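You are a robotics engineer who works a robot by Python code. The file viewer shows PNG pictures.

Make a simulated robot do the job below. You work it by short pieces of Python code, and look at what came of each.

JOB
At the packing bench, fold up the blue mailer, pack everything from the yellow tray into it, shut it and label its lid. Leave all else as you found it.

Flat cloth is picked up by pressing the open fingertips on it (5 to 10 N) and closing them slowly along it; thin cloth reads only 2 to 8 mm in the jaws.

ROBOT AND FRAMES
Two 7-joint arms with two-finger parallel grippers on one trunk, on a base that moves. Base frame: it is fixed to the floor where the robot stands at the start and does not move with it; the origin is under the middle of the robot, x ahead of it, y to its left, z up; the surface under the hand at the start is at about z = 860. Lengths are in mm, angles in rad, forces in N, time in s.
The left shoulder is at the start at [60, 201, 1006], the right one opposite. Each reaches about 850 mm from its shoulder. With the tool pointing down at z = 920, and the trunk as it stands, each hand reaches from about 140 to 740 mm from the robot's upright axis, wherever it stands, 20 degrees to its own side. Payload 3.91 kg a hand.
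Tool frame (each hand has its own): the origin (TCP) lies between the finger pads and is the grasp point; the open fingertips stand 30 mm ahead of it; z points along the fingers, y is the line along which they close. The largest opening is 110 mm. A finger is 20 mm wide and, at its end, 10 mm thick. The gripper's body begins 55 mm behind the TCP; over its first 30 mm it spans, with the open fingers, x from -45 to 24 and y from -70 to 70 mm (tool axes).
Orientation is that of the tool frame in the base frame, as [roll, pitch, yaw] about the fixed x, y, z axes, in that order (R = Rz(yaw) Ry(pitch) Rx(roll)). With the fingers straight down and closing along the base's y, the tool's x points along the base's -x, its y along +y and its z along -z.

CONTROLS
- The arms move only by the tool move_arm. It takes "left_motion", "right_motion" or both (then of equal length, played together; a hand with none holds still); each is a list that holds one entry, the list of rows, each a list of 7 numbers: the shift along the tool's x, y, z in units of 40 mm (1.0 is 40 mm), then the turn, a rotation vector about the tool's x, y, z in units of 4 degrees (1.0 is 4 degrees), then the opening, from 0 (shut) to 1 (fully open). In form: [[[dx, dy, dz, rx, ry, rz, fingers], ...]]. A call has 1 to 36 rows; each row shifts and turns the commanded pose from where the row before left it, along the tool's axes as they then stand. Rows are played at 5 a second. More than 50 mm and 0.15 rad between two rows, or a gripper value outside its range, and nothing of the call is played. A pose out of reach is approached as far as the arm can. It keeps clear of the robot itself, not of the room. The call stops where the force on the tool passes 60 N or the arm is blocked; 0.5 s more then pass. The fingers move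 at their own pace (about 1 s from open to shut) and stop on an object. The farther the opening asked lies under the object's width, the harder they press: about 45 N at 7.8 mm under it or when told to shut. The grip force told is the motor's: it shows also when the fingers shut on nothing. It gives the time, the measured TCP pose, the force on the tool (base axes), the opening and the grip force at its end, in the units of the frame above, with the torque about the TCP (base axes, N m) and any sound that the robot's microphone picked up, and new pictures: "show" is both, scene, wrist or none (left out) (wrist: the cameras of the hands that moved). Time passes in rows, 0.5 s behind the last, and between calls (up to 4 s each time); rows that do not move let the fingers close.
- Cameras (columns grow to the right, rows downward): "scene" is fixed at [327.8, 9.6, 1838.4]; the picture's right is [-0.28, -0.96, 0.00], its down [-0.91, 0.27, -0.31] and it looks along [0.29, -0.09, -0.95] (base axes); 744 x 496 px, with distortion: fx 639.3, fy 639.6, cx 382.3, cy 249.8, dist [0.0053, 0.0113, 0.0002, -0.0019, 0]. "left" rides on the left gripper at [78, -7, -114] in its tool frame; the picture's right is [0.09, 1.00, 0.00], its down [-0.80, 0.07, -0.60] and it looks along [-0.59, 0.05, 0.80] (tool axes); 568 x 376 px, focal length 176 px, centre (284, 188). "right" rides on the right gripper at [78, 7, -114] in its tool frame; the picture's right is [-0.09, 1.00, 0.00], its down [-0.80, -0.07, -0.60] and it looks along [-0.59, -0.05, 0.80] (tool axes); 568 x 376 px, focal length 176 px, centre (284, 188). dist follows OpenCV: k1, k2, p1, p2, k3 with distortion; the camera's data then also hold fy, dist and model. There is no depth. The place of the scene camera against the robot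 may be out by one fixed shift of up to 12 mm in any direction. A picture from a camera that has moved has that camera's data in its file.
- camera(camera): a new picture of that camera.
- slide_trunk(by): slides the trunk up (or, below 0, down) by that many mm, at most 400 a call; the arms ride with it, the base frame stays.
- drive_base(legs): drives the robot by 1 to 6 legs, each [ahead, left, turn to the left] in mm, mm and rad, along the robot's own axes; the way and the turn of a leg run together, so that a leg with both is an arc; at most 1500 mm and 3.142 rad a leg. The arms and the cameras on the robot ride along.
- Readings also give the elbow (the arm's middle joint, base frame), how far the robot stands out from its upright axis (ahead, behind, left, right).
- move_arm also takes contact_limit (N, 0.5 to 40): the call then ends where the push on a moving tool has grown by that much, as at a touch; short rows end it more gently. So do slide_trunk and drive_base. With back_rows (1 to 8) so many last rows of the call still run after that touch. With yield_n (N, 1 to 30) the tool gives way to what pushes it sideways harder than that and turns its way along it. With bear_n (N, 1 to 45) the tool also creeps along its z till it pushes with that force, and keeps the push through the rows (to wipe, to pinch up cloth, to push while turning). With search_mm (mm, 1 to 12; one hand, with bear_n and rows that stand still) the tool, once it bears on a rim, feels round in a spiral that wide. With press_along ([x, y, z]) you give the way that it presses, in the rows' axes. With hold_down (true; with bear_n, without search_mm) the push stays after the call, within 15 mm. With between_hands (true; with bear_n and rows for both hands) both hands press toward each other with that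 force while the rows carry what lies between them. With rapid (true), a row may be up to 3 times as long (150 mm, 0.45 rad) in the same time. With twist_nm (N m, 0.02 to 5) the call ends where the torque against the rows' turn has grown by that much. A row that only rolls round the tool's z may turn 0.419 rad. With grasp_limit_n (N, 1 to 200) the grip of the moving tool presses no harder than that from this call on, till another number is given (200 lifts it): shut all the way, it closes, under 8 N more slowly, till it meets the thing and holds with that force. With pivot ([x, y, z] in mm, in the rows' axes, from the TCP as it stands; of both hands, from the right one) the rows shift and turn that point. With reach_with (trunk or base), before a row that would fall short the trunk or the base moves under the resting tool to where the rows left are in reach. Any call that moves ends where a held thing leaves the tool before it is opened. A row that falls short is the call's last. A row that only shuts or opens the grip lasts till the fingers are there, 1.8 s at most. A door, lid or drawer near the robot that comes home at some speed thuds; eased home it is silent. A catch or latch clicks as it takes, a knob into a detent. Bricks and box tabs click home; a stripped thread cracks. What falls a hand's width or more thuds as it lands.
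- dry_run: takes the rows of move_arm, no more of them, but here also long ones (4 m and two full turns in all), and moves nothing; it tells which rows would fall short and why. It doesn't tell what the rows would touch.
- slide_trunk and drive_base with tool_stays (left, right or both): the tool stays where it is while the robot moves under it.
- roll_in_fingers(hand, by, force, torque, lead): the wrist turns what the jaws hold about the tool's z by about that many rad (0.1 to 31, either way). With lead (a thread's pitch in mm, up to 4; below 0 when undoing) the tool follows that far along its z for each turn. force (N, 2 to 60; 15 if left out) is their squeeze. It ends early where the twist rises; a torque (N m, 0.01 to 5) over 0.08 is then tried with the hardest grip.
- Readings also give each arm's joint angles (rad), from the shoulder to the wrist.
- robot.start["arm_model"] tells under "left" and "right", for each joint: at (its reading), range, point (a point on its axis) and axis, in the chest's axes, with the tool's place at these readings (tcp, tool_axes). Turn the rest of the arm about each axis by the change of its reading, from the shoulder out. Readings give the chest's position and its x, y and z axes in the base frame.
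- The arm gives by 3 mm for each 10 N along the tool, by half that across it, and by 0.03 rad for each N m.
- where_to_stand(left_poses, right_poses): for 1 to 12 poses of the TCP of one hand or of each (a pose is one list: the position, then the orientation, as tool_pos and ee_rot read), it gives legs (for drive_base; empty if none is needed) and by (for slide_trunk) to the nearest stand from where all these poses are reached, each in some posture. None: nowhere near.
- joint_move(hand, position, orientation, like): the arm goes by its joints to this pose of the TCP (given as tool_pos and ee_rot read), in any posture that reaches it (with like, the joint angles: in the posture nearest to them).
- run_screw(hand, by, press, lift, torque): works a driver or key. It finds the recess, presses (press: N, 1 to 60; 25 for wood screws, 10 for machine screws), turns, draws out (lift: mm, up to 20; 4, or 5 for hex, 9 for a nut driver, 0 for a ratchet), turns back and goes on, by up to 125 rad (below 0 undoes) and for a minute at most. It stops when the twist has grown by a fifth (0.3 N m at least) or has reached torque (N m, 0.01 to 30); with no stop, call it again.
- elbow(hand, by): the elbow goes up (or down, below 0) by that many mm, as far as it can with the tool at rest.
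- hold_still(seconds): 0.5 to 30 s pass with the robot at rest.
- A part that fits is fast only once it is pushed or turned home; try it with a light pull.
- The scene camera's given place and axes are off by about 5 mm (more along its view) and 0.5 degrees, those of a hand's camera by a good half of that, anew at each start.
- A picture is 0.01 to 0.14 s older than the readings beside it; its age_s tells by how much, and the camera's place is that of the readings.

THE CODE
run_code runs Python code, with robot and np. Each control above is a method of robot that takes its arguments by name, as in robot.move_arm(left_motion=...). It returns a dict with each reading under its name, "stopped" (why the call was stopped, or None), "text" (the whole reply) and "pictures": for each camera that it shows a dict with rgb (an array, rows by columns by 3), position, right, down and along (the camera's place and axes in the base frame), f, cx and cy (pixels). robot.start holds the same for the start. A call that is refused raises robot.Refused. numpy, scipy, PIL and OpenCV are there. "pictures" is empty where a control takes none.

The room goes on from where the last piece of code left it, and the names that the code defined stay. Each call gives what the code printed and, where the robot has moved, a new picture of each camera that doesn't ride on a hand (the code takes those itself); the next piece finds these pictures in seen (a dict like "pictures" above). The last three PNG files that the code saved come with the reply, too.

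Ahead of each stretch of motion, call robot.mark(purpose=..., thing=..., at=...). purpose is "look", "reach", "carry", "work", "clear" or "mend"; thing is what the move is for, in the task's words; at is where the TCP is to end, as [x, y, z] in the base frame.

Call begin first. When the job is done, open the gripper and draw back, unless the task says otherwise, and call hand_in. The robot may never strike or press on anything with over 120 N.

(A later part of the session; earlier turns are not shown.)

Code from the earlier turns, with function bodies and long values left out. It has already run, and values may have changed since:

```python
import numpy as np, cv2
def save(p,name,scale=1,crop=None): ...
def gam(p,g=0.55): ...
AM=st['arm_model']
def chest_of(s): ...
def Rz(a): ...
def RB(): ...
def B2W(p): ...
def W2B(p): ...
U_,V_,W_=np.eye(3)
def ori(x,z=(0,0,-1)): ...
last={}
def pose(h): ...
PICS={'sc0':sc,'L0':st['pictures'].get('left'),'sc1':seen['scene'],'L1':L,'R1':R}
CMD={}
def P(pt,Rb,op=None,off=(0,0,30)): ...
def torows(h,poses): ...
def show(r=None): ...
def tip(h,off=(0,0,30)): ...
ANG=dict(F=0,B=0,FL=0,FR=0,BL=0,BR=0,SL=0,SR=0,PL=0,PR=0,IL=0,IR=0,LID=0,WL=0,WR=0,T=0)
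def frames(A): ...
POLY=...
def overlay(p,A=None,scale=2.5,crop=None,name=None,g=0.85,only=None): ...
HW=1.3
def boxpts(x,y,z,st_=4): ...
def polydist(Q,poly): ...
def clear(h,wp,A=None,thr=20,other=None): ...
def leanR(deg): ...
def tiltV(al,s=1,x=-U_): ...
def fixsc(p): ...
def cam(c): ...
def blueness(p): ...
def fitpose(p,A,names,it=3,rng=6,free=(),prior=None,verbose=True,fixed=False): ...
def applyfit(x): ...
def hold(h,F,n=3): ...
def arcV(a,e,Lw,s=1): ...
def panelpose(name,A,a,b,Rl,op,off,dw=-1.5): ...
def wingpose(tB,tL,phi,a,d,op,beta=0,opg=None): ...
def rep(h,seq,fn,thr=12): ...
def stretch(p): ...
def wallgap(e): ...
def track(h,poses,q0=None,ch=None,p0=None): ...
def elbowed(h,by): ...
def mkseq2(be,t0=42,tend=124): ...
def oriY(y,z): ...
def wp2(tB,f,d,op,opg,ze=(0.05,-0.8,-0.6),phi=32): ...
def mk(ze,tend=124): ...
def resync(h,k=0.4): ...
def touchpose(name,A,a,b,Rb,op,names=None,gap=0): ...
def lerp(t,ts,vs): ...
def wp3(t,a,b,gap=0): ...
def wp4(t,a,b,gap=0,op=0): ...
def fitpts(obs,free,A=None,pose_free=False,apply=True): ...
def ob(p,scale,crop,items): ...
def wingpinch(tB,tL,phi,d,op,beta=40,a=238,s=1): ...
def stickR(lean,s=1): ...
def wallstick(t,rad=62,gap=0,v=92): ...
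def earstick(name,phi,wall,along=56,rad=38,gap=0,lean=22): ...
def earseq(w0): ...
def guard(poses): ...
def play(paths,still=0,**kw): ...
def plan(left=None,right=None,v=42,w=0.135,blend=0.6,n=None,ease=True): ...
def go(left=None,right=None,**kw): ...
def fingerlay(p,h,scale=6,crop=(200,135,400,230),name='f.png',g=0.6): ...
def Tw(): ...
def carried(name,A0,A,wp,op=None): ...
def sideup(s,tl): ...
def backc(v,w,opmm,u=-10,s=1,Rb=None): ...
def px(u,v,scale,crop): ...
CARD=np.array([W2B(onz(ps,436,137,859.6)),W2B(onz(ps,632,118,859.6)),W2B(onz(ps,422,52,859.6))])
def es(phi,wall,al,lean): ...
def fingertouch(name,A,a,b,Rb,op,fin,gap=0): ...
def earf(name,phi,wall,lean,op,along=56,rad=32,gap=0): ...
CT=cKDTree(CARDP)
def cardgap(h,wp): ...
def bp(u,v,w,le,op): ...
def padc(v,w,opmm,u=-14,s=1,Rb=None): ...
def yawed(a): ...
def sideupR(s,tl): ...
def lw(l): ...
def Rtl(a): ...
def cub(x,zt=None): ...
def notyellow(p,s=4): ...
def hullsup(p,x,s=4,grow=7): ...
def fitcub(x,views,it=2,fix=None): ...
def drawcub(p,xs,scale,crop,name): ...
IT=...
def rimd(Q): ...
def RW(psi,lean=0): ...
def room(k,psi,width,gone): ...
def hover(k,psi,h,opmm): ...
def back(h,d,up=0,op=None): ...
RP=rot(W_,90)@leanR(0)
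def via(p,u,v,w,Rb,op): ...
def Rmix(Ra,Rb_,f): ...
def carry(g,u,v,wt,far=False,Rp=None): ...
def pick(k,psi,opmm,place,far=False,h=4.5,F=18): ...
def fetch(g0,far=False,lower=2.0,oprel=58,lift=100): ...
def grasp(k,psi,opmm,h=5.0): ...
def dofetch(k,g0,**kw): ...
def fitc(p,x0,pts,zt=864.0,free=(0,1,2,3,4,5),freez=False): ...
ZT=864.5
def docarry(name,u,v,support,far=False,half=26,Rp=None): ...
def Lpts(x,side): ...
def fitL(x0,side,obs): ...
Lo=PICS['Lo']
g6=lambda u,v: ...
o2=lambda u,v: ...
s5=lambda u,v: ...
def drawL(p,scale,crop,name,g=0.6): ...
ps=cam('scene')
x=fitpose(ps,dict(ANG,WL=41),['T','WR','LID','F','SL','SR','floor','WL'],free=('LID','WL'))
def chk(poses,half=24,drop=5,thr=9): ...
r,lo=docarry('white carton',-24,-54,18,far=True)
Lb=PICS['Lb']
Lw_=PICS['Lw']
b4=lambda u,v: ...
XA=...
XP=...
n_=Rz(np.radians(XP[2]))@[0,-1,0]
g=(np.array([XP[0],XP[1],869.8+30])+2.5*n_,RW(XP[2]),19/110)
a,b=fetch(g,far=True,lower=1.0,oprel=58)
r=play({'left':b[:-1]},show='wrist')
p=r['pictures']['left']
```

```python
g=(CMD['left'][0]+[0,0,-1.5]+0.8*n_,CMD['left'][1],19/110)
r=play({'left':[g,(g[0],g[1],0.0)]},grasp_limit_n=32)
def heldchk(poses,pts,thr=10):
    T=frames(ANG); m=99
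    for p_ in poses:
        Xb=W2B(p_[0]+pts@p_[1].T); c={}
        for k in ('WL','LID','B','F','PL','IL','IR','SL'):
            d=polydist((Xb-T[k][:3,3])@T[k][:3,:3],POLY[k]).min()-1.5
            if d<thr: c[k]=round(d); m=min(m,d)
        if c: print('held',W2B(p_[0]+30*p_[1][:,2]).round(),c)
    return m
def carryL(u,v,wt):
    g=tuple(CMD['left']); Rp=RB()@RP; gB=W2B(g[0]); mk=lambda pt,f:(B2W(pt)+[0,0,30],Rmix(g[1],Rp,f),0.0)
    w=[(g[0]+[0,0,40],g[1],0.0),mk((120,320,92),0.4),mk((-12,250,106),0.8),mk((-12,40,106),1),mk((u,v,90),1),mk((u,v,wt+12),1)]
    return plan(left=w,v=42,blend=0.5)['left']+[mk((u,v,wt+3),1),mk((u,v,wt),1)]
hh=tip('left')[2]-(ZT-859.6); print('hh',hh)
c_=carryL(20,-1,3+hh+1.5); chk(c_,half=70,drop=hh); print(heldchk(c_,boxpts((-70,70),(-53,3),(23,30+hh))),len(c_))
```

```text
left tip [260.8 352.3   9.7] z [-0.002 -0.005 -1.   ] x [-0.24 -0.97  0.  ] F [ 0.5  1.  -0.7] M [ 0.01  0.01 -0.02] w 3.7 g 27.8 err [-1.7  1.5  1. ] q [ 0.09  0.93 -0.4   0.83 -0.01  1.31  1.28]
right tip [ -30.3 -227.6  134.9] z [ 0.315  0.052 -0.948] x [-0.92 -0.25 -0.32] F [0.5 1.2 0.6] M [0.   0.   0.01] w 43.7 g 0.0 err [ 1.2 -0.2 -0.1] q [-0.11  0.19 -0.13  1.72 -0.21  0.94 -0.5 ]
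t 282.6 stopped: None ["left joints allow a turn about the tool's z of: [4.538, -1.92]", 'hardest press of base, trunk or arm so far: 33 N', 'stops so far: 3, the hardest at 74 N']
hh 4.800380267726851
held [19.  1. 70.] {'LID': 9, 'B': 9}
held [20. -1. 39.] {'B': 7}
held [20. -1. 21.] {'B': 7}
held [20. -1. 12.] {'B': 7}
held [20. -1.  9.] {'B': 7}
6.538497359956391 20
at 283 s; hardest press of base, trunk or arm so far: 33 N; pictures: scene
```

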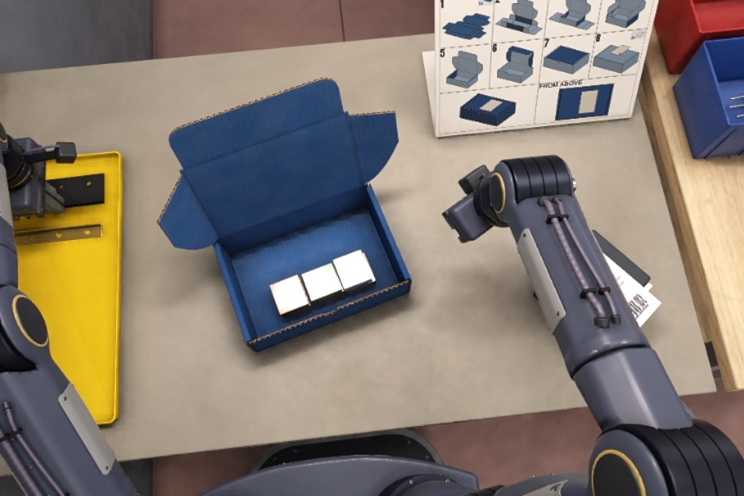

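```python
robot.mark(purpose='carry',thing='black plate',at=c_[-1][0].round().tolist())
r=play({'left':c_},show='wrist'); show(r)
from PIL import Image
Image.fromarray(r['pictures']['left']['rgb']).resize((1136,752),Image.LANCZOS).save('l.png')
```

```text
left tip [20.3 -1.6  9.3] z [ 0.002 -0.006 -1.   ] x [ 0.   -1.    0.01] F [0.2 0.3 0.3] M [-0.02  0.04 -0.04] w 3.7 g 27.8 err [ 0.3 -0.4 -0. ] q [-0.7   0.84 -0.28  1.48 -0.12  1.    2.4 ]
right tip [ -31.7 -227.8  136.2] z [ 0.315  0.052 -0.948] x [-0.92 -0.25 -0.32] F [-0.1  0.  -0.2] M [ 0.01 -0.03  0.04] w 43.7 g 0.1 err [-0.2 -0.4  1.2] q [-0.11  0.19 -0.13  1.72 -0.21  0.94 -0.5 ]
t 287.5 stopped: None ["left joints allow a turn about the tool's z of: [6.109, -1.396]", 'hardest press of base, trunk or arm so far: 33 N', 'stops so far: 3, the hardest at 74 N']
left tip [20.3 -1.6  9.3] z [ 0.002 -0.006 -1.   ] x [ 0.   -1.    0.01] F [0.2 0.3 0.3] M [-0.02  0.04 -0.04] w 3.7 g 27.8 err [ 0.3 -0.4 -0. ] q [-0.7   0.84 -0.28  1.48 -0.12  1.    2.4 ]
right tip [ -31.7 -227.8  136.2] z [ 0.315  0.052 -0.948] x [-0.92 -0.25 -0.32] F [-0.1  0.  -0.2] M [ 0.01 -0.03  0.04] w 43.7 g 0.1 err [-0.2 -0.4  1.2] q [-0.11  0.19 -0.13  1.72 -0.21  0.94 -0.5 ]
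t 287.5 stopped: None ["left joints allow a turn about the tool's z of: [6.109, -1.396]", 'hardest press of base, trunk or arm so far: 33 N', 'stops so far: 3, the hardest at 74 N']
at 288 s; hardest press of base, trunk or arm so far: 33 N; pictures: scene, l.png
```

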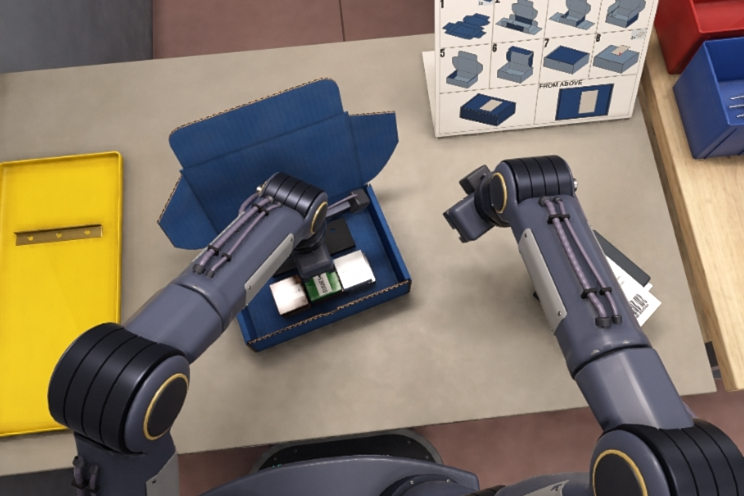

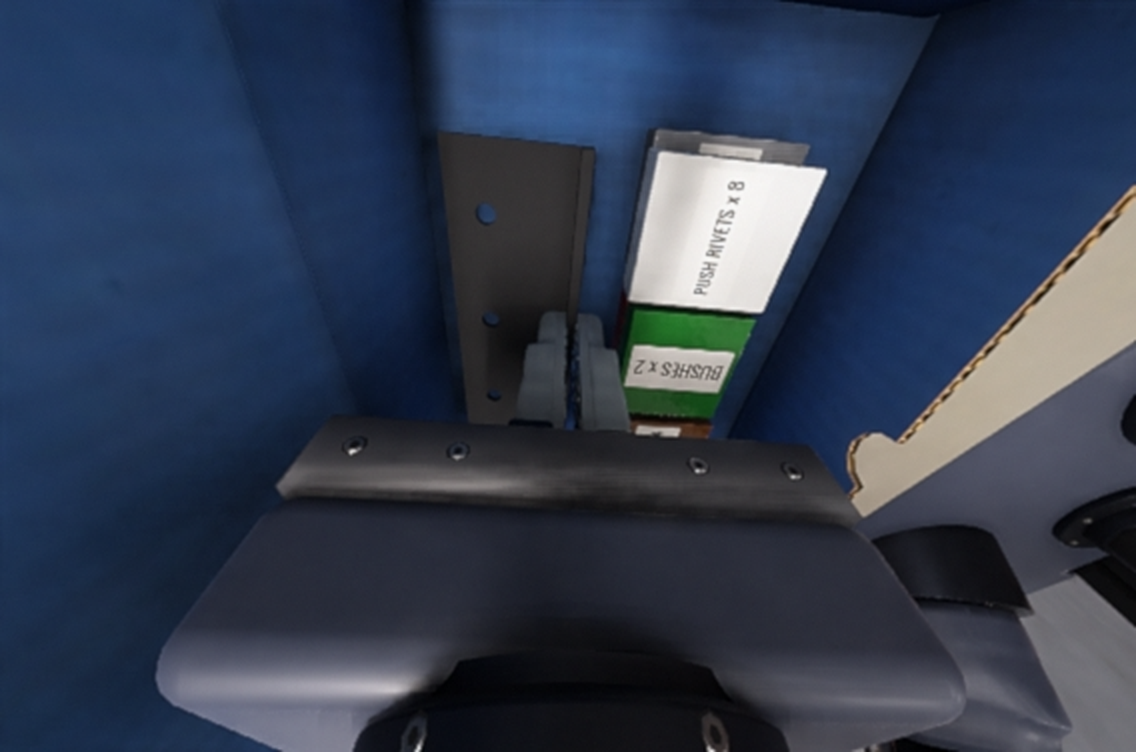

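```python
sc=cam('scene'); drawL(sc,7,np.array((0,200,130,270)),'a.png')
save(gam(sc,0.8),'b.png',3,(0,130,160,450))
print({k:v.round(1) for k,v in Lpts(XA,-1).items()})
```

```text
{('foot', 1): array([818.4, 484.3, 864.5]), ('top', 1): array([818.4, 484.3, 875.2]), ('edge', 1): array([799.9, 487.1, 866. ]), ('foot', -1): array([797.9, 351. , 864.5]), ('top', -1): array([797.9, 351. , 875.2]), ('edge', -1): array([779.4, 353.9, 866. ])}
at 288 s; hardest press of base, trunk or arm so far: 33 N; pictures: a.png, b.png
```

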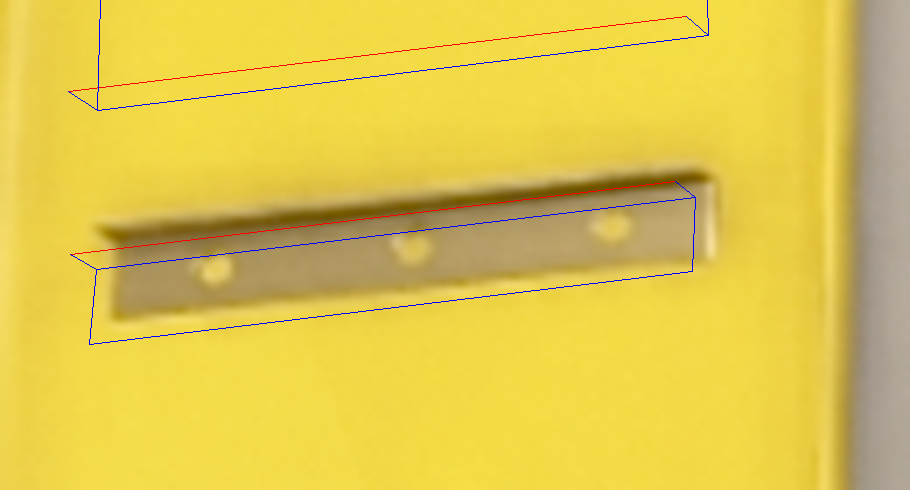

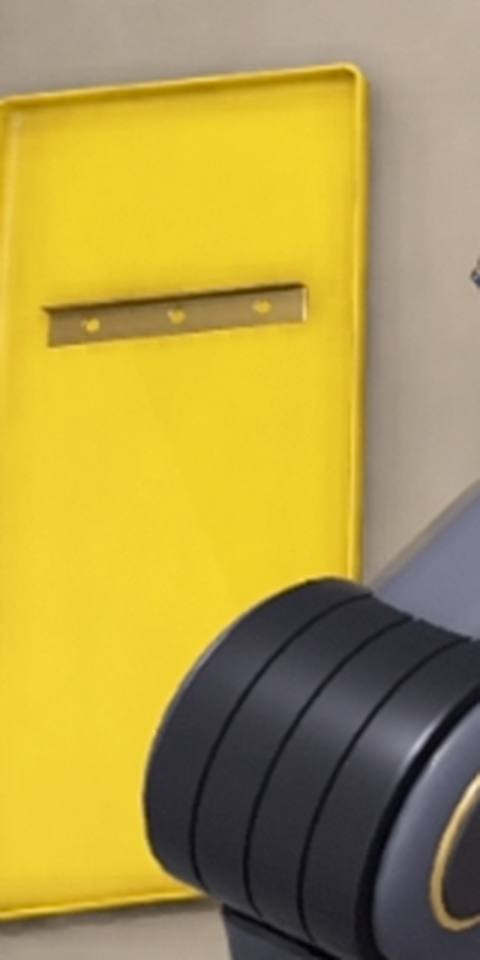

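```python
print(list(PICS.keys()))
ims=[]
for k in [k for k in PICS if PICS[k]['rgb'].shape[1]==744][-3:]+['now']:
    p=sc if k=='now' else PICS[k]
    im=np.array(Image.fromarray(gam(p,0.7)['rgb'][200:270,0:130]).resize((650,350),Image.LANCZOS)); cv2.putText(im,k,(5,20),0,0.7,(255,0,0),2); ims.append(im)
Image.fromarray(np.vstack([np.hstack(ims[:2]),np.hstack(ims[2:])])).save('a.png')
```

```text
['sc0', 'L0', 'sc1', 'L1', 'R1', 'lab0', 'labR0', 'lab1', 'sc2', 'Lg', 'Lr', 'Lo', 'Lgr', 'Lb', 'Lw']
at 288 s; hardest press of base, trunk or arm so far: 33 N; pictures: a.png
```

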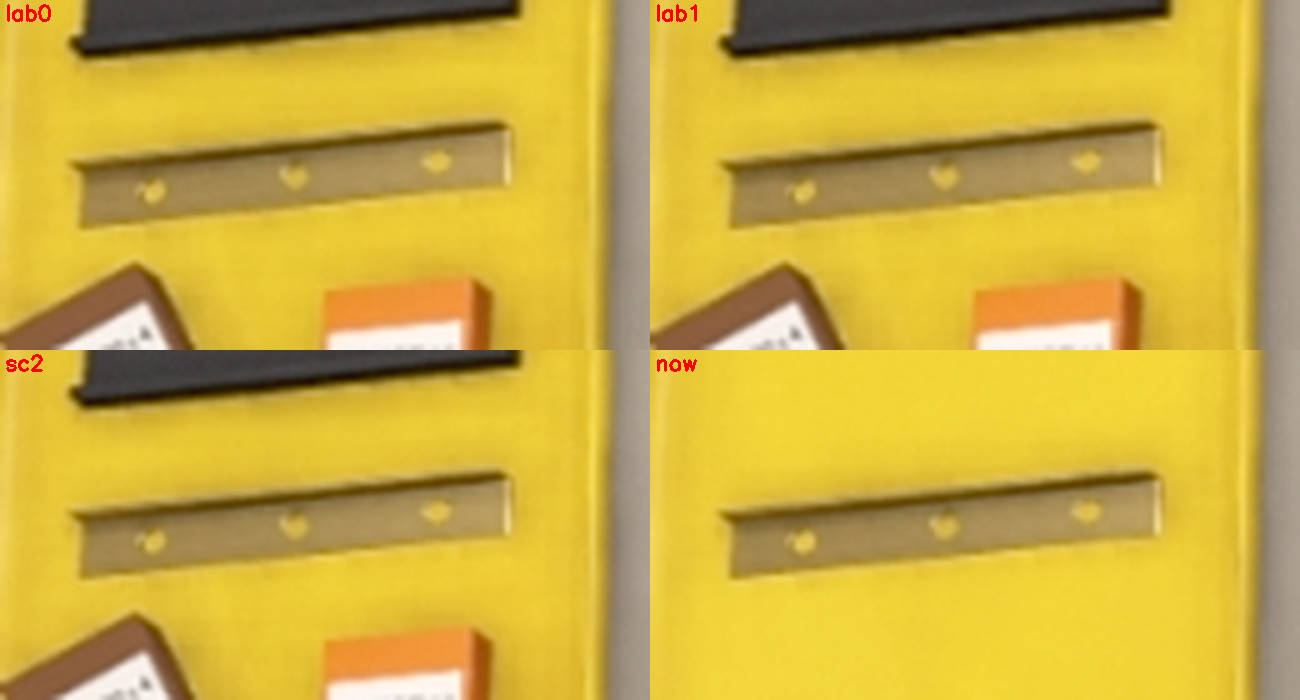

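```python
e=Rz(np.radians(XA[2]))@[1,0,0]; n_=np.array([e[1],-e[0],0])
Rg=RW(XA[2]); print(Rg.round(2), n_)
g0=(np.array([XA[0],XA[1],868.3])+n_*0.3+[0,0,30],Rg,26/110)
p,Rt,_=CMD['left']; p0=(p-[0,0,1.3],Rt,10/110)
mk=lambda pt,f,op:(B2W(pt)+[0,0,30],Rmix(Rt,Rg,f),op/110)
w=[mk((20,-1,52),0,10),mk((10,8,88),0,16),mk((-12,55,106),0,26),mk((-12,250,106),0.2,26),mk((105,325,88),0.65,26),(g0[0]+[0,0,40],Rg,g0[2]),(g0[0]+[0,0,8],Rg,g0[2])]
old=CMD['left']; CMD['left']=list(p0); b=plan(left=w,v=45,blend=0.5)['left']; CMD['left']=old
chk(b,half=12,drop=0); print(len(b), min(wallgap(e_[1]) for e_ in track('left',b)))
print([W2B(x[0]+30*x[1][:,2]).round().tolist() for x in b])
```

```text
[[-0.15 -0.99  0.  ]
 [-0.99  0.15  0.  ]
 [ 0.    0.   -1.  ]] [ 0.98831914 -0.15239842  0.        ]
16 174.5101867983139
[[19.0, -0.0, 32.0], [14.0, 5.0, 68.0], [1.0, 29.0, 94.0], [-10.0, 67.0, 105.0], [-12.0, 109.0, 106.0], [-12.0, 152.0, 106.0], [-12.0, 195.0, 106.0], [-8.0, 236.0, 105.0], [15.0, 266.0, 102.0], [50.0, 290.0, 96.0], [86.0, 312.0, 91.0], [124.0, 330.0, 81.0], [163.0, 344.0, 69.0], [200.0, 355.0, 54.0], [218.0, 361.0, 33.0], [221.0, 362.0, 17.0]]
at 288 s; hardest press of base, trunk or arm so far: 33 N; pictures: none, as the robot has not moved
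```

```python
robot.mark(purpose='clear',thing='black plate',at=p0[0].round().tolist())
r=play({'left':[(p0[0],p0[1],0.0),p0]})
robot.mark(purpose='reach',thing='brass angle',at=g0[0].round().tolist())
r=play({'left':b+[g0,(g0[0],g0[1],0.0)]},grasp_limit_n=32,show='wrist'); print('wallgap',wallgap(np.array(last['left_elbow'])))
save(gam(r['pictures']['left'],0.8),'l.png',2)
```

```text
left tip [21.2 -0.9 10.4] z [ 0.002 -0.004 -1.   ] x [ 0. -1.  0.] F [-1.2 -0.9  0.4] M [-0.03  0.03  0.02] w 9.8 g 0.1 err [1.1 0.2 2.4] q [-0.7   0.85 -0.28  1.48 -0.12  1.    2.4 ]
right tip [ -31.7 -227.8  136.2] z [ 0.315  0.052 -0.948] x [-0.92 -0.25 -0.32] F [-0.4  0.1  0.4] M [ 0.02 -0.01 -0.02] w 43.7 g 0.2 err [-0.2 -0.4  1.2] q [-0.11  0.19 -0.13  1.72 -0.21  0.94 -0.5 ]
t 288.5 stopped: None ["left joints allow a turn about the tool's z of: [6.109, -1.396]", 'hardest press of base, trunk or arm so far: 33 N', 'stops so far: 3, the hardest at 74 N']
left tip [220.5 362.1   8.9] z [-0.002 -0.005 -1.   ] x [-0.25 -0.97  0.  ] F [0.4 0.3 0.3] M [-0.02  0.02 -0.04] w 0.9 g 45.1 err [-0.8 -0.2  0.2] q [ 0.04  0.79 -0.43  1.1  -0.02  1.18  1.25]
right tip [ -31.  -226.8  136.6] z [ 0.315  0.052 -0.948] x [-0.92 -0.25 -0.32] F [-0.2  0.4 -0.5] M [-0.01 -0.01  0.02] w 43.7 g 0.1 err [0.5 0.6 1.6] q [-0.11  0.19 -0.13  1.72 -0.21  0.94 -0.5 ]
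t 296.9 stopped: None ["left joints allow a turn about the tool's z of: [4.712, -2.094]", 'hardest press of base, trunk or arm so far: 33 N', 'stops so far: 3, the hardest at 74 N']
wallgap 173.163
at 297 s; hardest press of base, trunk or arm so far: 33 N; pictures: scene, l.png
```

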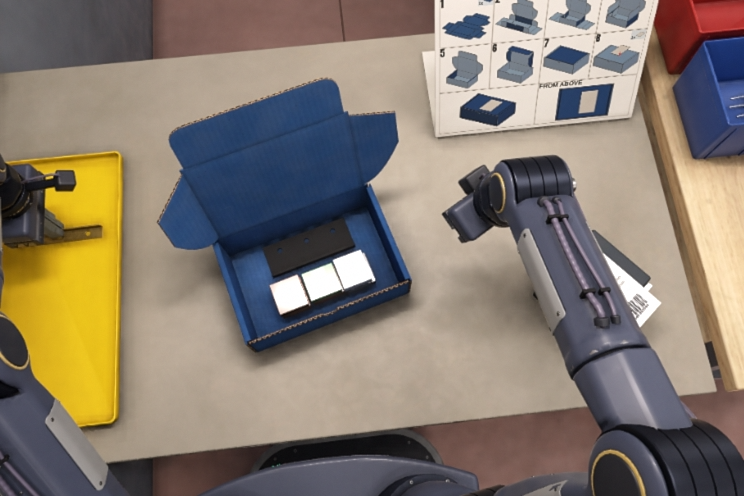

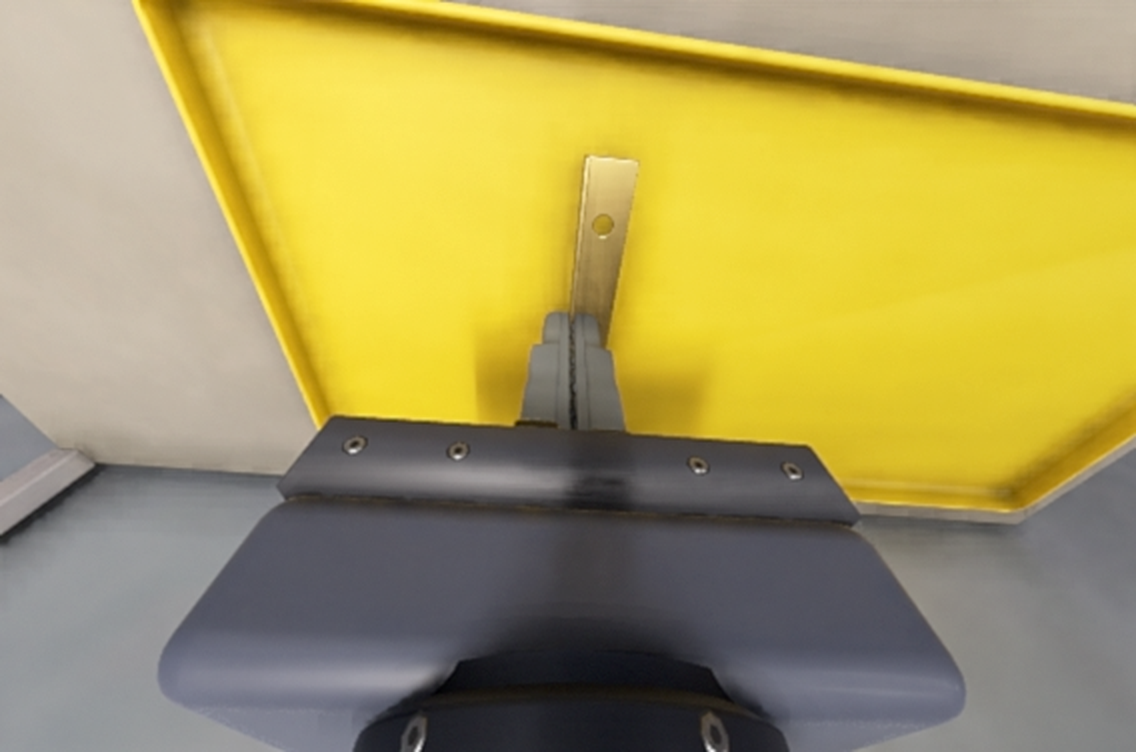

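```python
hh=tip('left')[2]-(ZT-859.6); print(hh)
c_=carryL(-14,0,33+hh+1.5); chk(c_,half=68,drop=hh)
# angle's points in the tool frame
Lp=Lpts(XA,-1); pw,Rt=pose('left'); pts=np.vstack([np.linspace(Lp[(k,1)],Lp[(k,-1)],30) for k in ('foot','top','edge')]); pts=(pts-pw)@Rt
m=heldchk(c_,pts); print(m)
assert m>5
robot.mark(purpose='carry',thing='brass angle',at=c_[-1][0].round().tolist())
r=play({'left':c_},show='wrist'); save(gam(r['pictures']['left'],0.8),'l.png',2)
```

```text
4.000380267726904
99
left tip [-14.2  -1.3  40.5] z [ 0.001 -0.005 -1.   ] x [-0. -1.  0.] F [-0.5 -0.2  2.6] M [ 0.03  0.04 -0.02] w 0.9 g 44.7 err [-0.2 -1.2  2. ] q [-0.79  0.76 -0.29  1.55 -0.11  1.04  2.46]
right tip [ -32.  -227.6  134.6] z [ 0.316  0.054 -0.947] x [-0.91 -0.25 -0.32] F [-0.  -0.4 -0.4] M [0.03 0.03 0.  ] w 43.7 g 0.1 err [-0.5 -0.2 -0.4] q [-0.11  0.19 -0.13  1.72 -0.21  0.94 -0.5 ]
t 300.7 stopped: None ["left joints allow a turn about the tool's z of: [6.109, -1.396]", 'hardest press of base, trunk or arm so far: 33 N', 'stops so far: 3, the hardest at 74 N']
at 301 s; hardest press of base, trunk or arm so far: 33 N; pictures: scene, l.png
```

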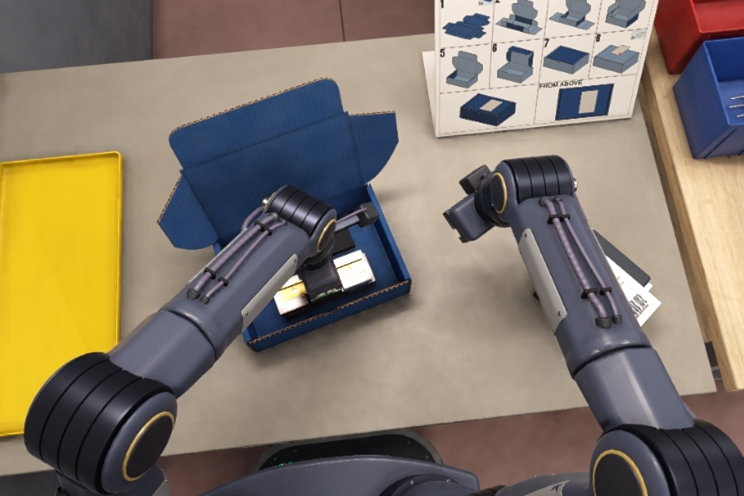

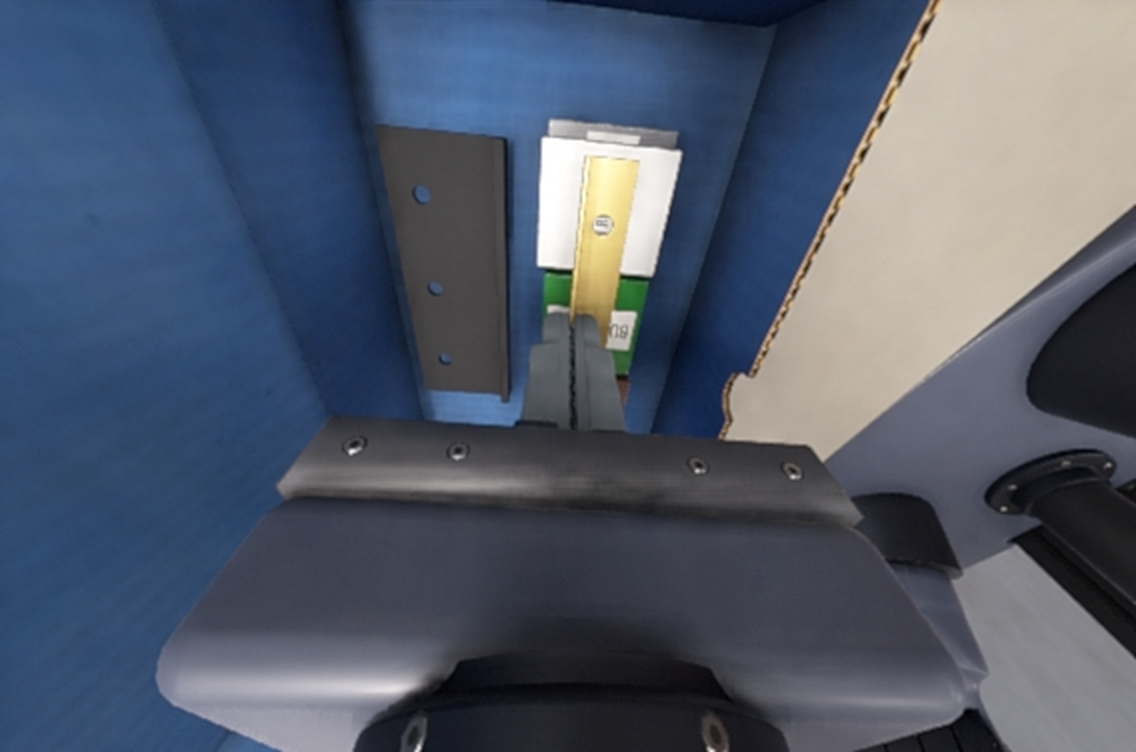

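```python
sc=cam('scene'); Lc=cam('left'); Rc=cam('right')
x=fitpose(sc,ANG,['T','WR','LID','F','SL','SR','floor','WL'],free=('LID','WL','WR','T'))
overlay(sc,ANG,3,(140,60,430,370),'a.png')
overlay(Rc,ANG,2,None,'b.png')
print(HW, CARD.min(0),CARD.max(0))
print({h:[j['range'] for j in robot.start['arm_model'][h]['joints']] if 'joints' in robot.start['arm_model'][h] else robot.start['arm_model'][h].keys() for h in ('left','right')})
```

```text
fit 346 pts du,dv,dth [-1.34 -0.53 -0.2 ] {'LID': np.float64(-16.1), 'WL': np.float64(37.4), 'WR': np.float64(-3.6), 'T': np.float64(2.0)} med 0.26
1.3 [  68.86597158 -602.98752643    0.        ] [ 328.60344172 -275.19045154    0.        ]
{'left': dict_keys(['at', 'range', 'point', 'axis', 'slides', 'tcp', 'tool_axes']), 'right': dict_keys(['at', 'range', 'point', 'axis', 'slides', 'tcp', 'tool_axes'])}
at 301 s; hardest press of base, trunk or arm so far: 33 N; pictures: a.png, b.png
```

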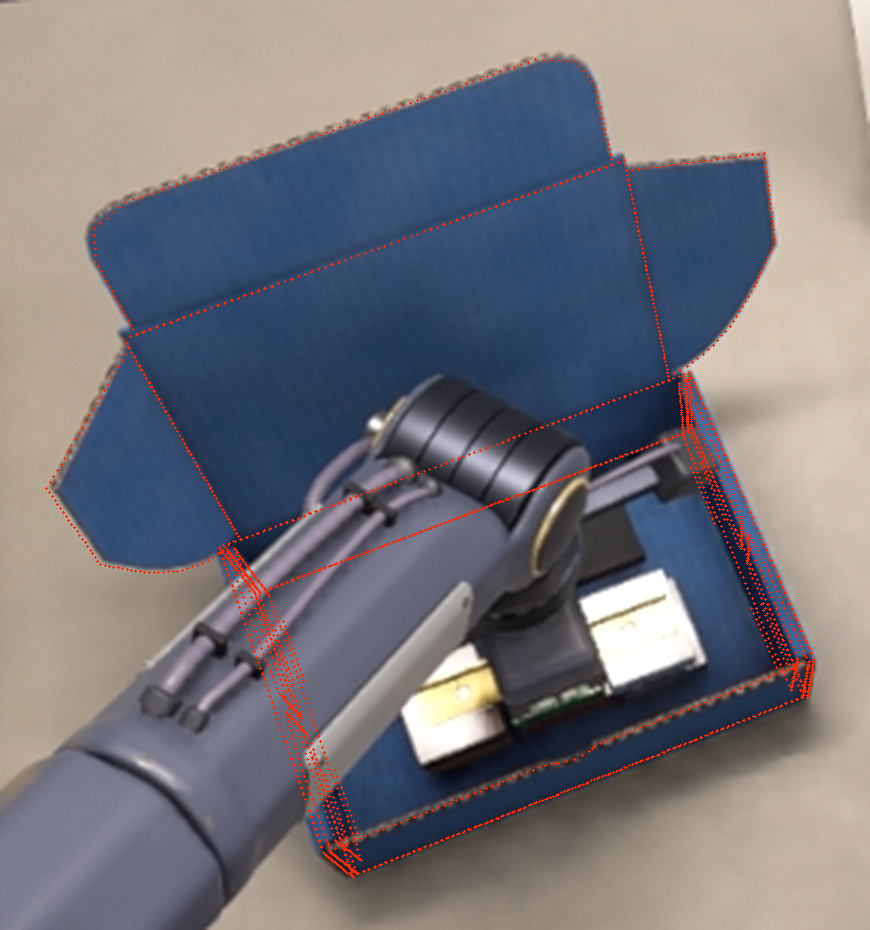

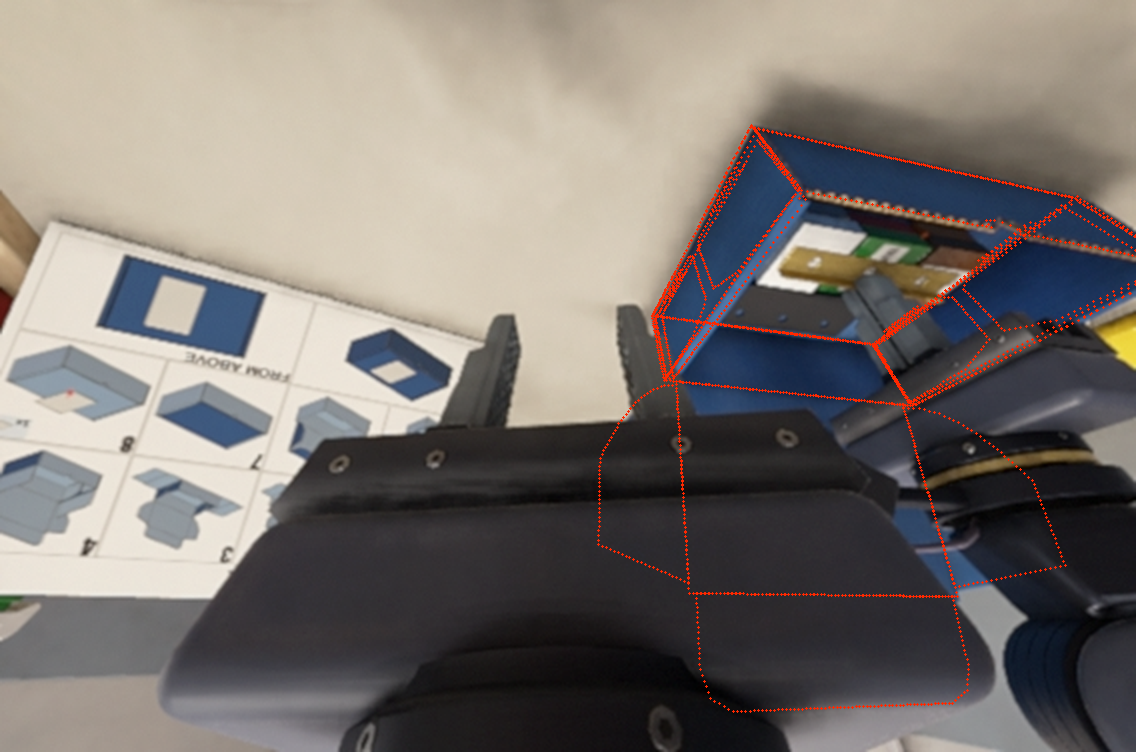

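```python
print(CT.data.min(0),CT.data.max(0), CARD.round())
print({h:np.round(AM[h]['range'],2).tolist() for h in AM})
def lidF(A):
    T=frames(A)['LID']; return (T@np.array([156.5,0,HW,1]))[:3],T[:3,0],T[:3,1],T[:3,2]
def sideR(A,sg,beta,up):
    O,s_,v_,n_=lidF(A); b=np.radians(beta)
    z=-sg*np.cos(b)*v_-np.sin(b)*s_; xu=-sg*np.sin(b)*v_+np.cos(b)*s_
    return ori(xu*(1 if up else -1),z),xu
def side(A,sg,beta,up,vc,sc_,h,op):
    "upper corner of the fingertips at |v|=vc, s=sc_; front pad at n=h; opening op"
    O,s_,v_,n_=lidF(A); Rb,xu=sideR(A,sg,beta,up)
    return P(O+s_*sc_+v_*sg*vc+n_*(h-op/2)-10*xu,Rb,op/110)
def chz(dz): c=chest_of(last); return (c[0]+[0,0,dz],c[1])
def feas(h,poses,dz=0,q0=None):
    o=track(h,poses,q0=q0,ch=chz(dz)); rg=np.array(AM[h]['range'])
    mg=min(np.minimum(a[0]-rg[:,0],rg[:,1]-a[0]).min() for a in o)
    return dict(err=round(max(a[2] for a in o),1),margin=round(mg,2),wall=round(min(wallgap(a[1]) for a in o)),q=o[-1][0].round(2).tolist()),o
def lerp(a,b,n): return [(a[0]+(b[0]-a[0])*f,Rmix(a[1],b[1],f),a[2]+(b[2]-a[2])*f) for f in np.arange(1,n+1)/n]
A=dict(ANG)
for dz in (0,60,120):
  for beta in (30,40,50):
    for h,sg,up in (('left',1,True),('right',-1,False),('right',-1,True)):
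        p,Rt=pose(h); st=(p+[0,0,dz],Rt,0.3)
        a=side(A,sg,beta,up,190,95,-12 if sg<0 else 15,50); b=side(A,sg,beta,up,72,90,8,9)
        f,o=feas(h,lerp(st,a,14)+lerp(a,b,5),dz)
        print(dz,beta,h,up,f,o[13][0].round(2).tolist(),'card',cardgap(h,a))
```

```text
[ 116.61680987 -481.68999098    0.        ] [ 318.59201273 -275.19045154  309.09626441] [[ 164. -275.    0.]
 [  69. -603.    0.]
 [ 329. -321.    0.]]
{'left': [[-2.25, 2.25], [-1.47, 2.06], [-2.57, 2.57], [0.03, 2.65], [-2.86, 2.86], [-2.01, 2.01], [-3.0, 3.0]], 'right': [[-2.25, 2.25], [-1.47, 2.06], [-2.57, 2.57], [0.03, 2.65], [-2.86, 2.86], [-2.01, 2.01], [-3.0, 3.0]]}
0 30 left True {'err': np.float64(0.2), 'margin': np.float64(0.58), 'wall': 124, 'q': [0.08, 0.55, 0.0, 1.5, 0.8, 1.17, 1.54]} [0.28, 0.52, -0.06, 1.41, 0.75, 1.43, 1.44] card 477
0 30 right False {'err': np.float64(147.2), 'margin': np.float64(0.02), 'wall': 702, 'q': [0.21, 1.09, 0.65, 0.67, 0.14, 1.77, -1.39]} [0.08, 1.49, 0.48, 0.05, 0.25, 1.99, -1.37] card 1
0 30 right True {'err': np.float64(147.0), 'margin': np.float64(0.02), 'wall': 699, 'q': [0.22, 1.09, 0.69, 0.67, 0.11, 1.77, 1.77]} [0.07, 1.48, 0.55, 0.05, 0.16, 1.99, 1.74] card 1
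0 40 left True {'err': np.float64(0.2), 'margin': np.float64(0.55), 'wall': 140, 'q': [-0.03, 0.56, -0.07, 1.4, 0.63, 1.23, 1.7]} [0.17, 0.51, -0.12, 1.34, 0.6, 1.45, 1.55] card 477
0 40 right False {'err': np.float64(156.9), 'margin': np.float64(0.02), 'wall': 691, 'q': [0.1, 1.07, 0.52, 0.58, 0.09, 1.85, -1.39]} [0.04, 1.48, 0.38, 0.05, 0.15, 1.99, -1.46] card 1
0 40 right True {'err': np.float64(157.0), 'margin': np.float64(0.02), 'wall': 691, 'q': [0.1, 1.07, 0.52, 0.58, 0.09, 1.85, 1.75]} [0.04, 1.48, 0.38, 0.05, 0.15, 1.99, 1.69] card 1
0 50 left True {'err': np.float64(0.2), 'margin': np.float64(0.51), 'wall': 156, 'q': [-0.13, 0.58, -0.12, 1.3, 0.48, 1.31, 1.83]} [0.07, 0.52, -0.17, 1.26, 0.46, 1.49, 1.65] card 477
0 50 right False {'err': np.float64(161.9), 'margin': np.float64(0.02), 'wall': 682, 'q': [-0.02, 1.06, 0.36, 0.49, 0.06, 1.92, -1.41]} [0.01, 1.47, 0.25, 0.05, 0.08, 1.99, -1.54] card 1
0 50 right True {'err': np.float64(162.1), 'margin': np.float64(0.02), 'wall': 684, 'q': [-0.02, 1.06, 0.34, 0.49, 0.07, 1.92, 1.72]} [0.02, 1.47, 0.2, 0.05, 0.14, 1.99, 1.62] card 1
60 30 left True {'err': np.float64(0.2), 'margin': np.float64(0.62), 'wall': 107, 'q': [0.17, 0.64, 0.08, 1.55, 0.79, 1.07, 1.42]} [0.37, 0.6, 0.01, 1.47, 0.72, 1.33, 1.33] card 477
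60 30 right False {'err': np.float64(128.7), 'margin': np.float64(0.02), 'wall': 710, 'q': [0.24, 1.13, 0.55, 0.75, 0.18, 1.68, -1.51]} [0.13, 1.56, 0.42, 0.05, 0.26, 1.99, -1.47] card 1
60 30 right True {'err': np.float64(128.6), 'margin': np.float64(0.02), 'wall': 707, 'q': [0.25, 1.14, 0.6, 0.75, 0.14, 1.68, 1.65]} [0.12, 1.55, 0.5, 0.05, 0.17, 1.99, 1.65] card 1
60 40 left True {'err': np.float64(0.2), 'margin': np.float64(0.61), 'wall': 127, 'q': [0.05, 0.63, -0.01, 1.48, 0.63, 1.11, 1.59]} [0.25, 0.58, -0.06, 1.41, 0.59, 1.34, 1.45] card 477
60 40 right False {'err': np.float64(132.0), 'margin': np.float64(0.02), 'wall': 701, 'q': [0.14, 1.09, 0.43, 0.7, 0.13, 1.73, -1.5]} [0.09, 1.53, 0.32, 0.05, 0.17, 1.99, -1.54] card 1
60 40 right True {'err': np.float64(132.1), 'margin': np.float64(0.02), 'wall': 701, 'q': [0.14, 1.09, 0.43, 0.7, 0.13, 1.73, 1.64]} [0.09, 1.53, 0.32, 0.05, 0.17, 1.99, 1.6] card 1
60 50 left True {'err': np.float64(0.2), 'margin': np.float64(0.61), 'wall': 146, 'q': [-0.07, 0.64, -0.08, 1.39, 0.48, 1.18, 1.74]} [0.14, 0.58, -0.13, 1.36, 0.45, 1.36, 1.56] card 477
60 50 right False {'err': np.float64(131.3), 'margin': np.float64(0.02), 'wall': 692, 'q': [0.03, 1.07, 0.3, 0.66, 0.08, 1.77, -1.5]} [0.05, 1.51, 0.22, 0.05, 0.08, 1.99, -1.61] card 1
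60 50 right True {'err': np.float64(131.6), 'margin': np.float64(0.02), 'wall': 695, 'q': [0.01, 1.07, 0.25, 0.65, 0.12, 1.77, 1.62]} [0.06, 1.51, 0.14, 0.05, 0.17, 1.99, 1.55] card 1
120 30 left True {'err': np.float64(0.2), 'margin': np.float64(0.62), 'wall': 86, 'q': [0.27, 0.76, 0.16, 1.57, 0.76, 0.98, 1.32]} [0.46, 0.71, 0.09, 1.49, 0.68, 1.23, 1.25] card 477
120 30 right False {'err': np.float64(123.7), 'margin': np.float64(0.02), 'wall': 712, 'q': [0.25, 1.2, 0.47, 0.78, 0.2, 1.62, -1.61]} [0.17, 1.64, 0.38, 0.05, 0.27, 1.99, -1.56] card 1
120 30 right True {'err': np.float64(123.7), 'margin': np.float64(0.02), 'wall': 711, 'q': [0.26, 1.2, 0.51, 0.78, 0.17, 1.62, 1.54]} [0.16, 1.63, 0.42, 0.05, 0.21, 1.99, 1.57] card 1
120 40 left True {'err': np.float64(0.2), 'margin': np.float64(0.62), 'wall': 110, 'q': [0.14, 0.73, 0.06, 1.52, 0.62, 1.01, 1.49]} [0.34, 0.68, 0.01, 1.45, 0.56, 1.23, 1.36] card 477
120 40 right False {'err': np.float64(119.9), 'margin': np.float64(0.02), 'wall': 706, 'q': [0.16, 1.15, 0.36, 0.76, 0.15, 1.63, -1.6]} [0.13, 1.6, 0.29, 0.05, 0.17, 1.99, -1.62] card 1
120 40 right True {'err': np.float64(120.1), 'margin': np.float64(0.02), 'wall': 708, 'q': [0.14, 1.15, 0.32, 0.76, 0.19, 1.64, 1.53]} [0.14, 1.61, 0.23, 0.05, 0.23, 1.99, 1.54] card 1
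120 50 left True {'err': np.float64(0.2), 'margin': np.float64(0.61), 'wall': 134, 'q': [0.01, 0.73, -0.03, 1.45, 0.47, 1.06, 1.65]} [0.21, 0.66, -0.07, 1.41, 0.44, 1.24, 1.48] card 477
120 50 right False {'err': np.float64(112.8), 'margin': np.float64(0.02), 'wall': 697, 'q': [0.05, 1.12, 0.25, 0.74, 0.1, 1.65, -1.58]} [0.09, 1.57, 0.2, 0.05, 0.08, 1.99, -1.68] card 1
120 50 right True {'err': np.float64(113.1), 'margin': np.float64(0.02), 'wall': 703, 'q': [0.01, 1.11, 0.13, 0.74, 0.19, 1.65, 1.52]} [0.11, 1.57, 0.05, 0.05, 0.24, 1.99, 1.5] card 1
at 301 s; hardest press of base, trunk or arm so far: 33 N; pictures: none, as the robot has not moved
```

```python
def Ath(th,**k): return dict(ANG,LID=180-th-ANG['B'],**k)
RWall=leanR(18)
wallp=P((5,-121.5,56),RWall,0.0)
def topR(lam,sx): # fingers along u, leaning lam (wrist toward the robot); sx: x along +-V
    l=np.radians(lam); return ori(sx*V_,(np.sin(l),0,-np.cos(l)))
for dz in (0,70,135):
  p,Rt=pose('right'); st=(p+[0,0,dz],Rt,0.3)
  for th in (82,):
    for beta in (35,45,55):
      for up in (False,True):
        A=Ath(th)
        a=side(A,-1,beta,up,190,95,-12,50); b=side(A,-1,beta,up,72,90,8,9)
        path=lerp(st,wallp,4)+lerp(wallp,a,14)+lerp(a,b,5)
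        f,o=feas('right',path,dz)
        print(dz,th,beta,up,f['err'],f['margin'],o[17][0].round(2).tolist(),'card',cardgap('right',a),end=' | ')
        sx=1 if up else -1
        t0=P((110,-20,280),topR(25,sx),0.65); t1=P((50,-20,211),topR(5,sx),0.65); t2=P((-40,-20,90),topR(0,sx),0.65)
        f,o=feas('right',path+lerp(b,t0,10)+lerp(t0,t1,5)+lerp(t1,t2,5),dz)
        print(round(o[32][2]),o[32][0].round(2).tolist(),round(o[37][2]),o[37][0][5].round(2),round(o[-1][2]))
```

```text
0 82 35 False 0.2 0.18 [0.31, 1.03, 0.55, 0.5, 0.14, 1.82, -1.83] card 60 | 0 [-0.43, 0.59, 0.28, 1.03, -0.6, 1.35, -1.18] 0 1.55 0
0 82 35 True 0.2 0.12 [0.16, 1.0, -0.08, 0.5, 0.66, 1.88, 1.18] card 60 | 0 [-0.79, 0.6, -0.4, 1.03, -0.17, 1.27, 1.75] 0 1.48 0
0 82 45 False 0.2 0.26 [0.27, 0.94, 0.48, 0.58, 0.06, 1.75, -1.82] card 67 | 0 [-0.44, 0.59, 0.27, 1.03, -0.59, 1.35, -1.18] 0 1.55 0
0 82 45 True 0.2 0.21 [0.08, 0.92, -0.15, 0.58, 0.55, 1.8, 1.16] card 67 | 0 [-0.8, 0.61, -0.42, 1.03, -0.16, 1.27, 1.74] 0 1.48 0
0 82 55 False 0.2 0.33 [0.21, 0.87, 0.42, 0.66, -0.04, 1.68, -1.8] card 74 | 0 [-0.44, 0.59, 0.26, 1.03, -0.58, 1.35, -1.19] 0 1.55 0
0 82 55 True 0.2 0.3 [-0.01, 0.85, -0.22, 0.66, 0.43, 1.71, 1.17] card 74 | 0 [-0.81, 0.61, -0.43, 1.03, -0.15, 1.26, 1.74] 0 1.48 0
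70 82 35 False 0.2 0.32 [0.45, 1.12, 0.8, 0.65, -0.09, 1.69, -1.85] card 60 | 0 [-0.26, 0.61, 0.47, 1.26, -0.74, 1.19, -1.05] 0 1.39 0
70 82 35 True 0.2 0.26 [0.2, 1.03, -0.07, 0.65, 0.61, 1.75, 1.04] card 60 | 0 [-0.81, 0.61, -0.46, 1.26, -0.15, 1.04, 1.76] 0 1.27 0
70 82 45 False 0.2 0.41 [0.41, 1.01, 0.7, 0.75, -0.14, 1.59, -1.84] card 67 | 0 [-0.28, 0.6, 0.43, 1.26, -0.72, 1.18, -1.06] 0 1.38 0
70 82 45 True 0.2 0.36 [0.12, 0.95, -0.15, 0.75, 0.53, 1.65, 1.04] card 67 | 0 [-0.82, 0.61, -0.47, 1.26, -0.13, 1.04, 1.75] 0 1.27 0
70 82 55 False 0.2 0.5 [0.34, 0.92, 0.6, 0.84, -0.19, 1.51, -1.8] card 74 | 0 [-0.31, 0.6, 0.39, 1.26, -0.69, 1.17, -1.07] 0 1.37 0
70 82 55 True 0.2 0.47 [0.02, 0.87, -0.22, 0.84, 0.43, 1.54, 1.06] card 74 | 0 [-0.84, 0.61, -0.49, 1.26, -0.12, 1.04, 1.74] 0 1.27 0
135 82 35 False 0.2 0.39 [0.54, 1.25, 0.99, 0.7, -0.31, 1.61, -1.86] card 60 | 0 [-0.13, 0.67, 0.59, 1.42, -0.91, 1.07, -0.91] 0 1.27 0
135 82 35 True 0.2 0.35 [0.25, 1.11, -0.03, 0.7, 0.56, 1.66, 0.95] card 60 | 0 [-0.83, 0.65, -0.51, 1.42, -0.1, 0.84, 1.73] 0 1.08 0
135 82 45 False 0.2 0.51 [0.51, 1.13, 0.88, 0.82, -0.33, 1.5, -1.83] card 67 | 0 [-0.16, 0.66, 0.54, 1.42, -0.87, 1.05, -0.93] 0 1.25 0
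135 82 45 True 0.2 0.48 [0.17, 1.01, -0.11, 0.82, 0.5, 1.53, 0.96] card 67 | 0 [-0.84, 0.66, -0.53, 1.42, -0.08, 0.84, 1.72] 0 1.08 0
135 82 55 False 0.2 0.61 [0.46, 1.03, 0.76, 0.93, -0.36, 1.39, -1.79] card 74 | 0 [-0.19, 0.65, 0.48, 1.42, -0.83, 1.03, -0.95] 0 1.24 0
135 82 55 True 0.2 0.6 [0.06, 0.93, -0.2, 0.93, 0.42, 1.41, 0.98] card 74 | 0 [-0.85, 0.66, -0.56, 1.42, -0.05, 0.84, 1.71] 0 1.08 0
at 301 s; hardest press of base, trunk or arm so far: 33 N; pictures: none, as the robot has not moved
```

```python
applyfit(x*np.r_[0.6,0.6,0.6,0,0,0,0]); ANG.update(LID=-15.6,WL=37.0,WR=-3.2,T=0.5)
def sweep_pt(phi):
    d=52 if phi<=90 else np.interp(phi,[90,110,130,150,180],[42,44,47,48,48]); f=np.radians(phi)
    vc=114.5+d*np.cos(f)+1.5*np.sin(f); n=d*np.sin(f)-1.5*np.cos(f)
    return vc,(n-10 if phi<=90 else n)
def sweep(A,sg,beta,up,phis,op0=48,sc_=95,bk=4.0):
    out=[]
    for ph in phis:
        vc,h=sweep_pt(ph); op=op0 if ph<=100 else min(op0,h+bk)
        out.append(side(A,sg,beta,up,vc,sc_,h,op))
    return out
A=dict(ANG)
phL=[37,46,56,67,78,90,102,114,125,135,144,152,159]
SW=sweep(A,1,40,True,phL)
for ph,wp in zip(phL,SW): print(ph,round(wp[2]*110),W2B(wp[0]).round(),clear('left',wp,dict(A,WL=ph),25,wallp))
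wp=side(A,1,40,True,67,95,4.5,6); print(clear('left',wp,dict(A,WL=179),25,wallp))
# approach after the trunk has risen by 70
oldL,oldR=list(CMD['left']),list(CMD['right'])
CMD['left']=[oldL[0]+[0,0,71],oldL[1],14/110]
pre=side(A,1,40,True,172,95,12,48); Rs=pre[1]; R0=CMD['left'][1]
mk=lambda pt,f,op:(lambda Rw:(B2W(pt)-30*Rw[:,2],Rw,op/110))(Rmix(R0,Rs,f))
wl=[mk((-16,110,128),0.3,30),mk((15,205,165),0.75,48),mk((85,205,170),1,48),pre]
wr=[P((-8,-150,118),RWall,38/110),P((4,-122,96),RWall,38/110),P((12,-122,58),RWall,38/110)]
PS=plan(left=wl,right=wr,v=40,blend=0.55)
for i,(l_,r_) in enumerate(zip(PS['left'],PS['right'])):
    print(i,W2B(l_[0]+30*l_[1][:,2]).round(),clear('left',l_,A,16,r_),W2B(r_[0]+30*r_[1][:,2]).round(),clear('right',r_,A,16))
print(feas('left',[tuple(CMD['left'])]+PS['left']+SW,70)[0],feas('right',PS['right'],70)[0])
CMD['left'],CMD['right']=oldL,oldR
```

```text
37 48 [116. 186. 178.] {'f+/WL': 0}
46 48 [110. 181. 180.] {'f+/WL': 0}
56 48 [104. 174. 181.] {'f+/WL': 0}
67 48 [ 99. 166. 183.] {'f+/WL': 0, 'f-/LID': 23, 'f-/WL': 23}
78 48 [ 96. 156. 184.] {'f+/WL': 0, 'f-/LID': 13, 'f-/WL': 13}
90 48 [ 95. 145. 184.] {'f+/WL': 0, 'f-/LID': 5, 'f-/WL': 5}
102 47 [ 93. 136. 185.] {'f+/WL': 0, 'f-/LID': 3, 'f-/WL': 3}
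114 45 [ 94. 127. 184.] {'f+/WL': 0, 'f-/LID': 3, 'f-/WL': 3}
125 43 [ 95. 119. 184.] {'f+/WL': 0, 'f-/LID': 3, 'f-/WL': 3}
135 38 [ 97. 112. 183.] {'f+/WL': 0, 'f-/LID': 3, 'f-/WL': 3, 'body/LID': 23, 'body/WL': 24}
144 33 [100. 106. 183.] {'f+/WL': 0, 'f-/LID': 3, 'f-/WL': 3, 'body/LID': 17, 'body/T': 23, 'body/WL': 19}
152 28 [102. 102. 182.] {'f+/LID': 23, 'f+/WL': 0, 'f-/LID': 3, 'f-/T': 24, 'f-/WL': 3, 'body/LID': 13, 'body/T': 19, 'body/WL': 15}
159 23 [105. 100. 181.] {'f+/LID': 17, 'f+/WL': 0, 'f-/LID': 3, 'f-/T': 23, 'f-/WL': 3, 'body/LID': 11, 'body/T': 16, 'body/WL': 13}
{'f+/LID': 3, 'f+/T': 21, 'f+/WL': 2, 'f-/LID': 0, 'f-/T': 20, 'f-/WL': 0, 'body/LID': 8, 'body/T': 13, 'body/WL': 11}
0 [-14.  19. 112.] {} [ -28. -219.  133.] {}
1 [-14.  49. 118.] {} [ -24. -205.  130.] {}
2 [-15.  83. 123.] {} [ -19. -190.  127.] {}
3 [-13. 115. 131.] {} [ -15. -175.  123.] {}
4 [ -5. 144. 141.] {} [ -10. -160.  118.] {}
5 [  5. 173. 152.] {} [  -6. -147.  112.] {}
6 [ 19. 196. 162.] {} [  -1. -136.  103.] {}
7 [ 48. 204. 167.] {} [   3. -128.   91.] {'f+/PR': 13, 'f+/IR': 13}
8 [ 81. 200. 167.] {} [   7. -124.   77.] {'f+/PR': 12, 'f+/IR': 12}
9 [105. 188. 162.] {'f+/WL': 14} [  10. -122.   65.] {'f+/PR': 14, 'f+/IR': 14, 'f-/SR': 15, 'f-/PR': 15}
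10 [118. 178. 157.] {'f+/WL': 16} [  12. -122.   58.] {'f+/PR': 14, 'f+/IR': 14, 'f-/SR': 14, 'f-/PR': 14}
{'err': np.float64(0.2), 'margin': np.float64(0.55), 'wall': 145, 'q': [-0.04, 0.65, -0.14, 1.47, 0.71, 1.16, 1.54]} {'err': np.float64(0.1), 'margin': np.float64(0.76), 'wall': 703, 'q': [-0.38, 0.57, -0.27, 1.89, -0.37, 0.46, 0.18]}
at 301 s; hardest press of base, trunk or arm so far: 33 N; pictures: none, as the robot has not moved
```

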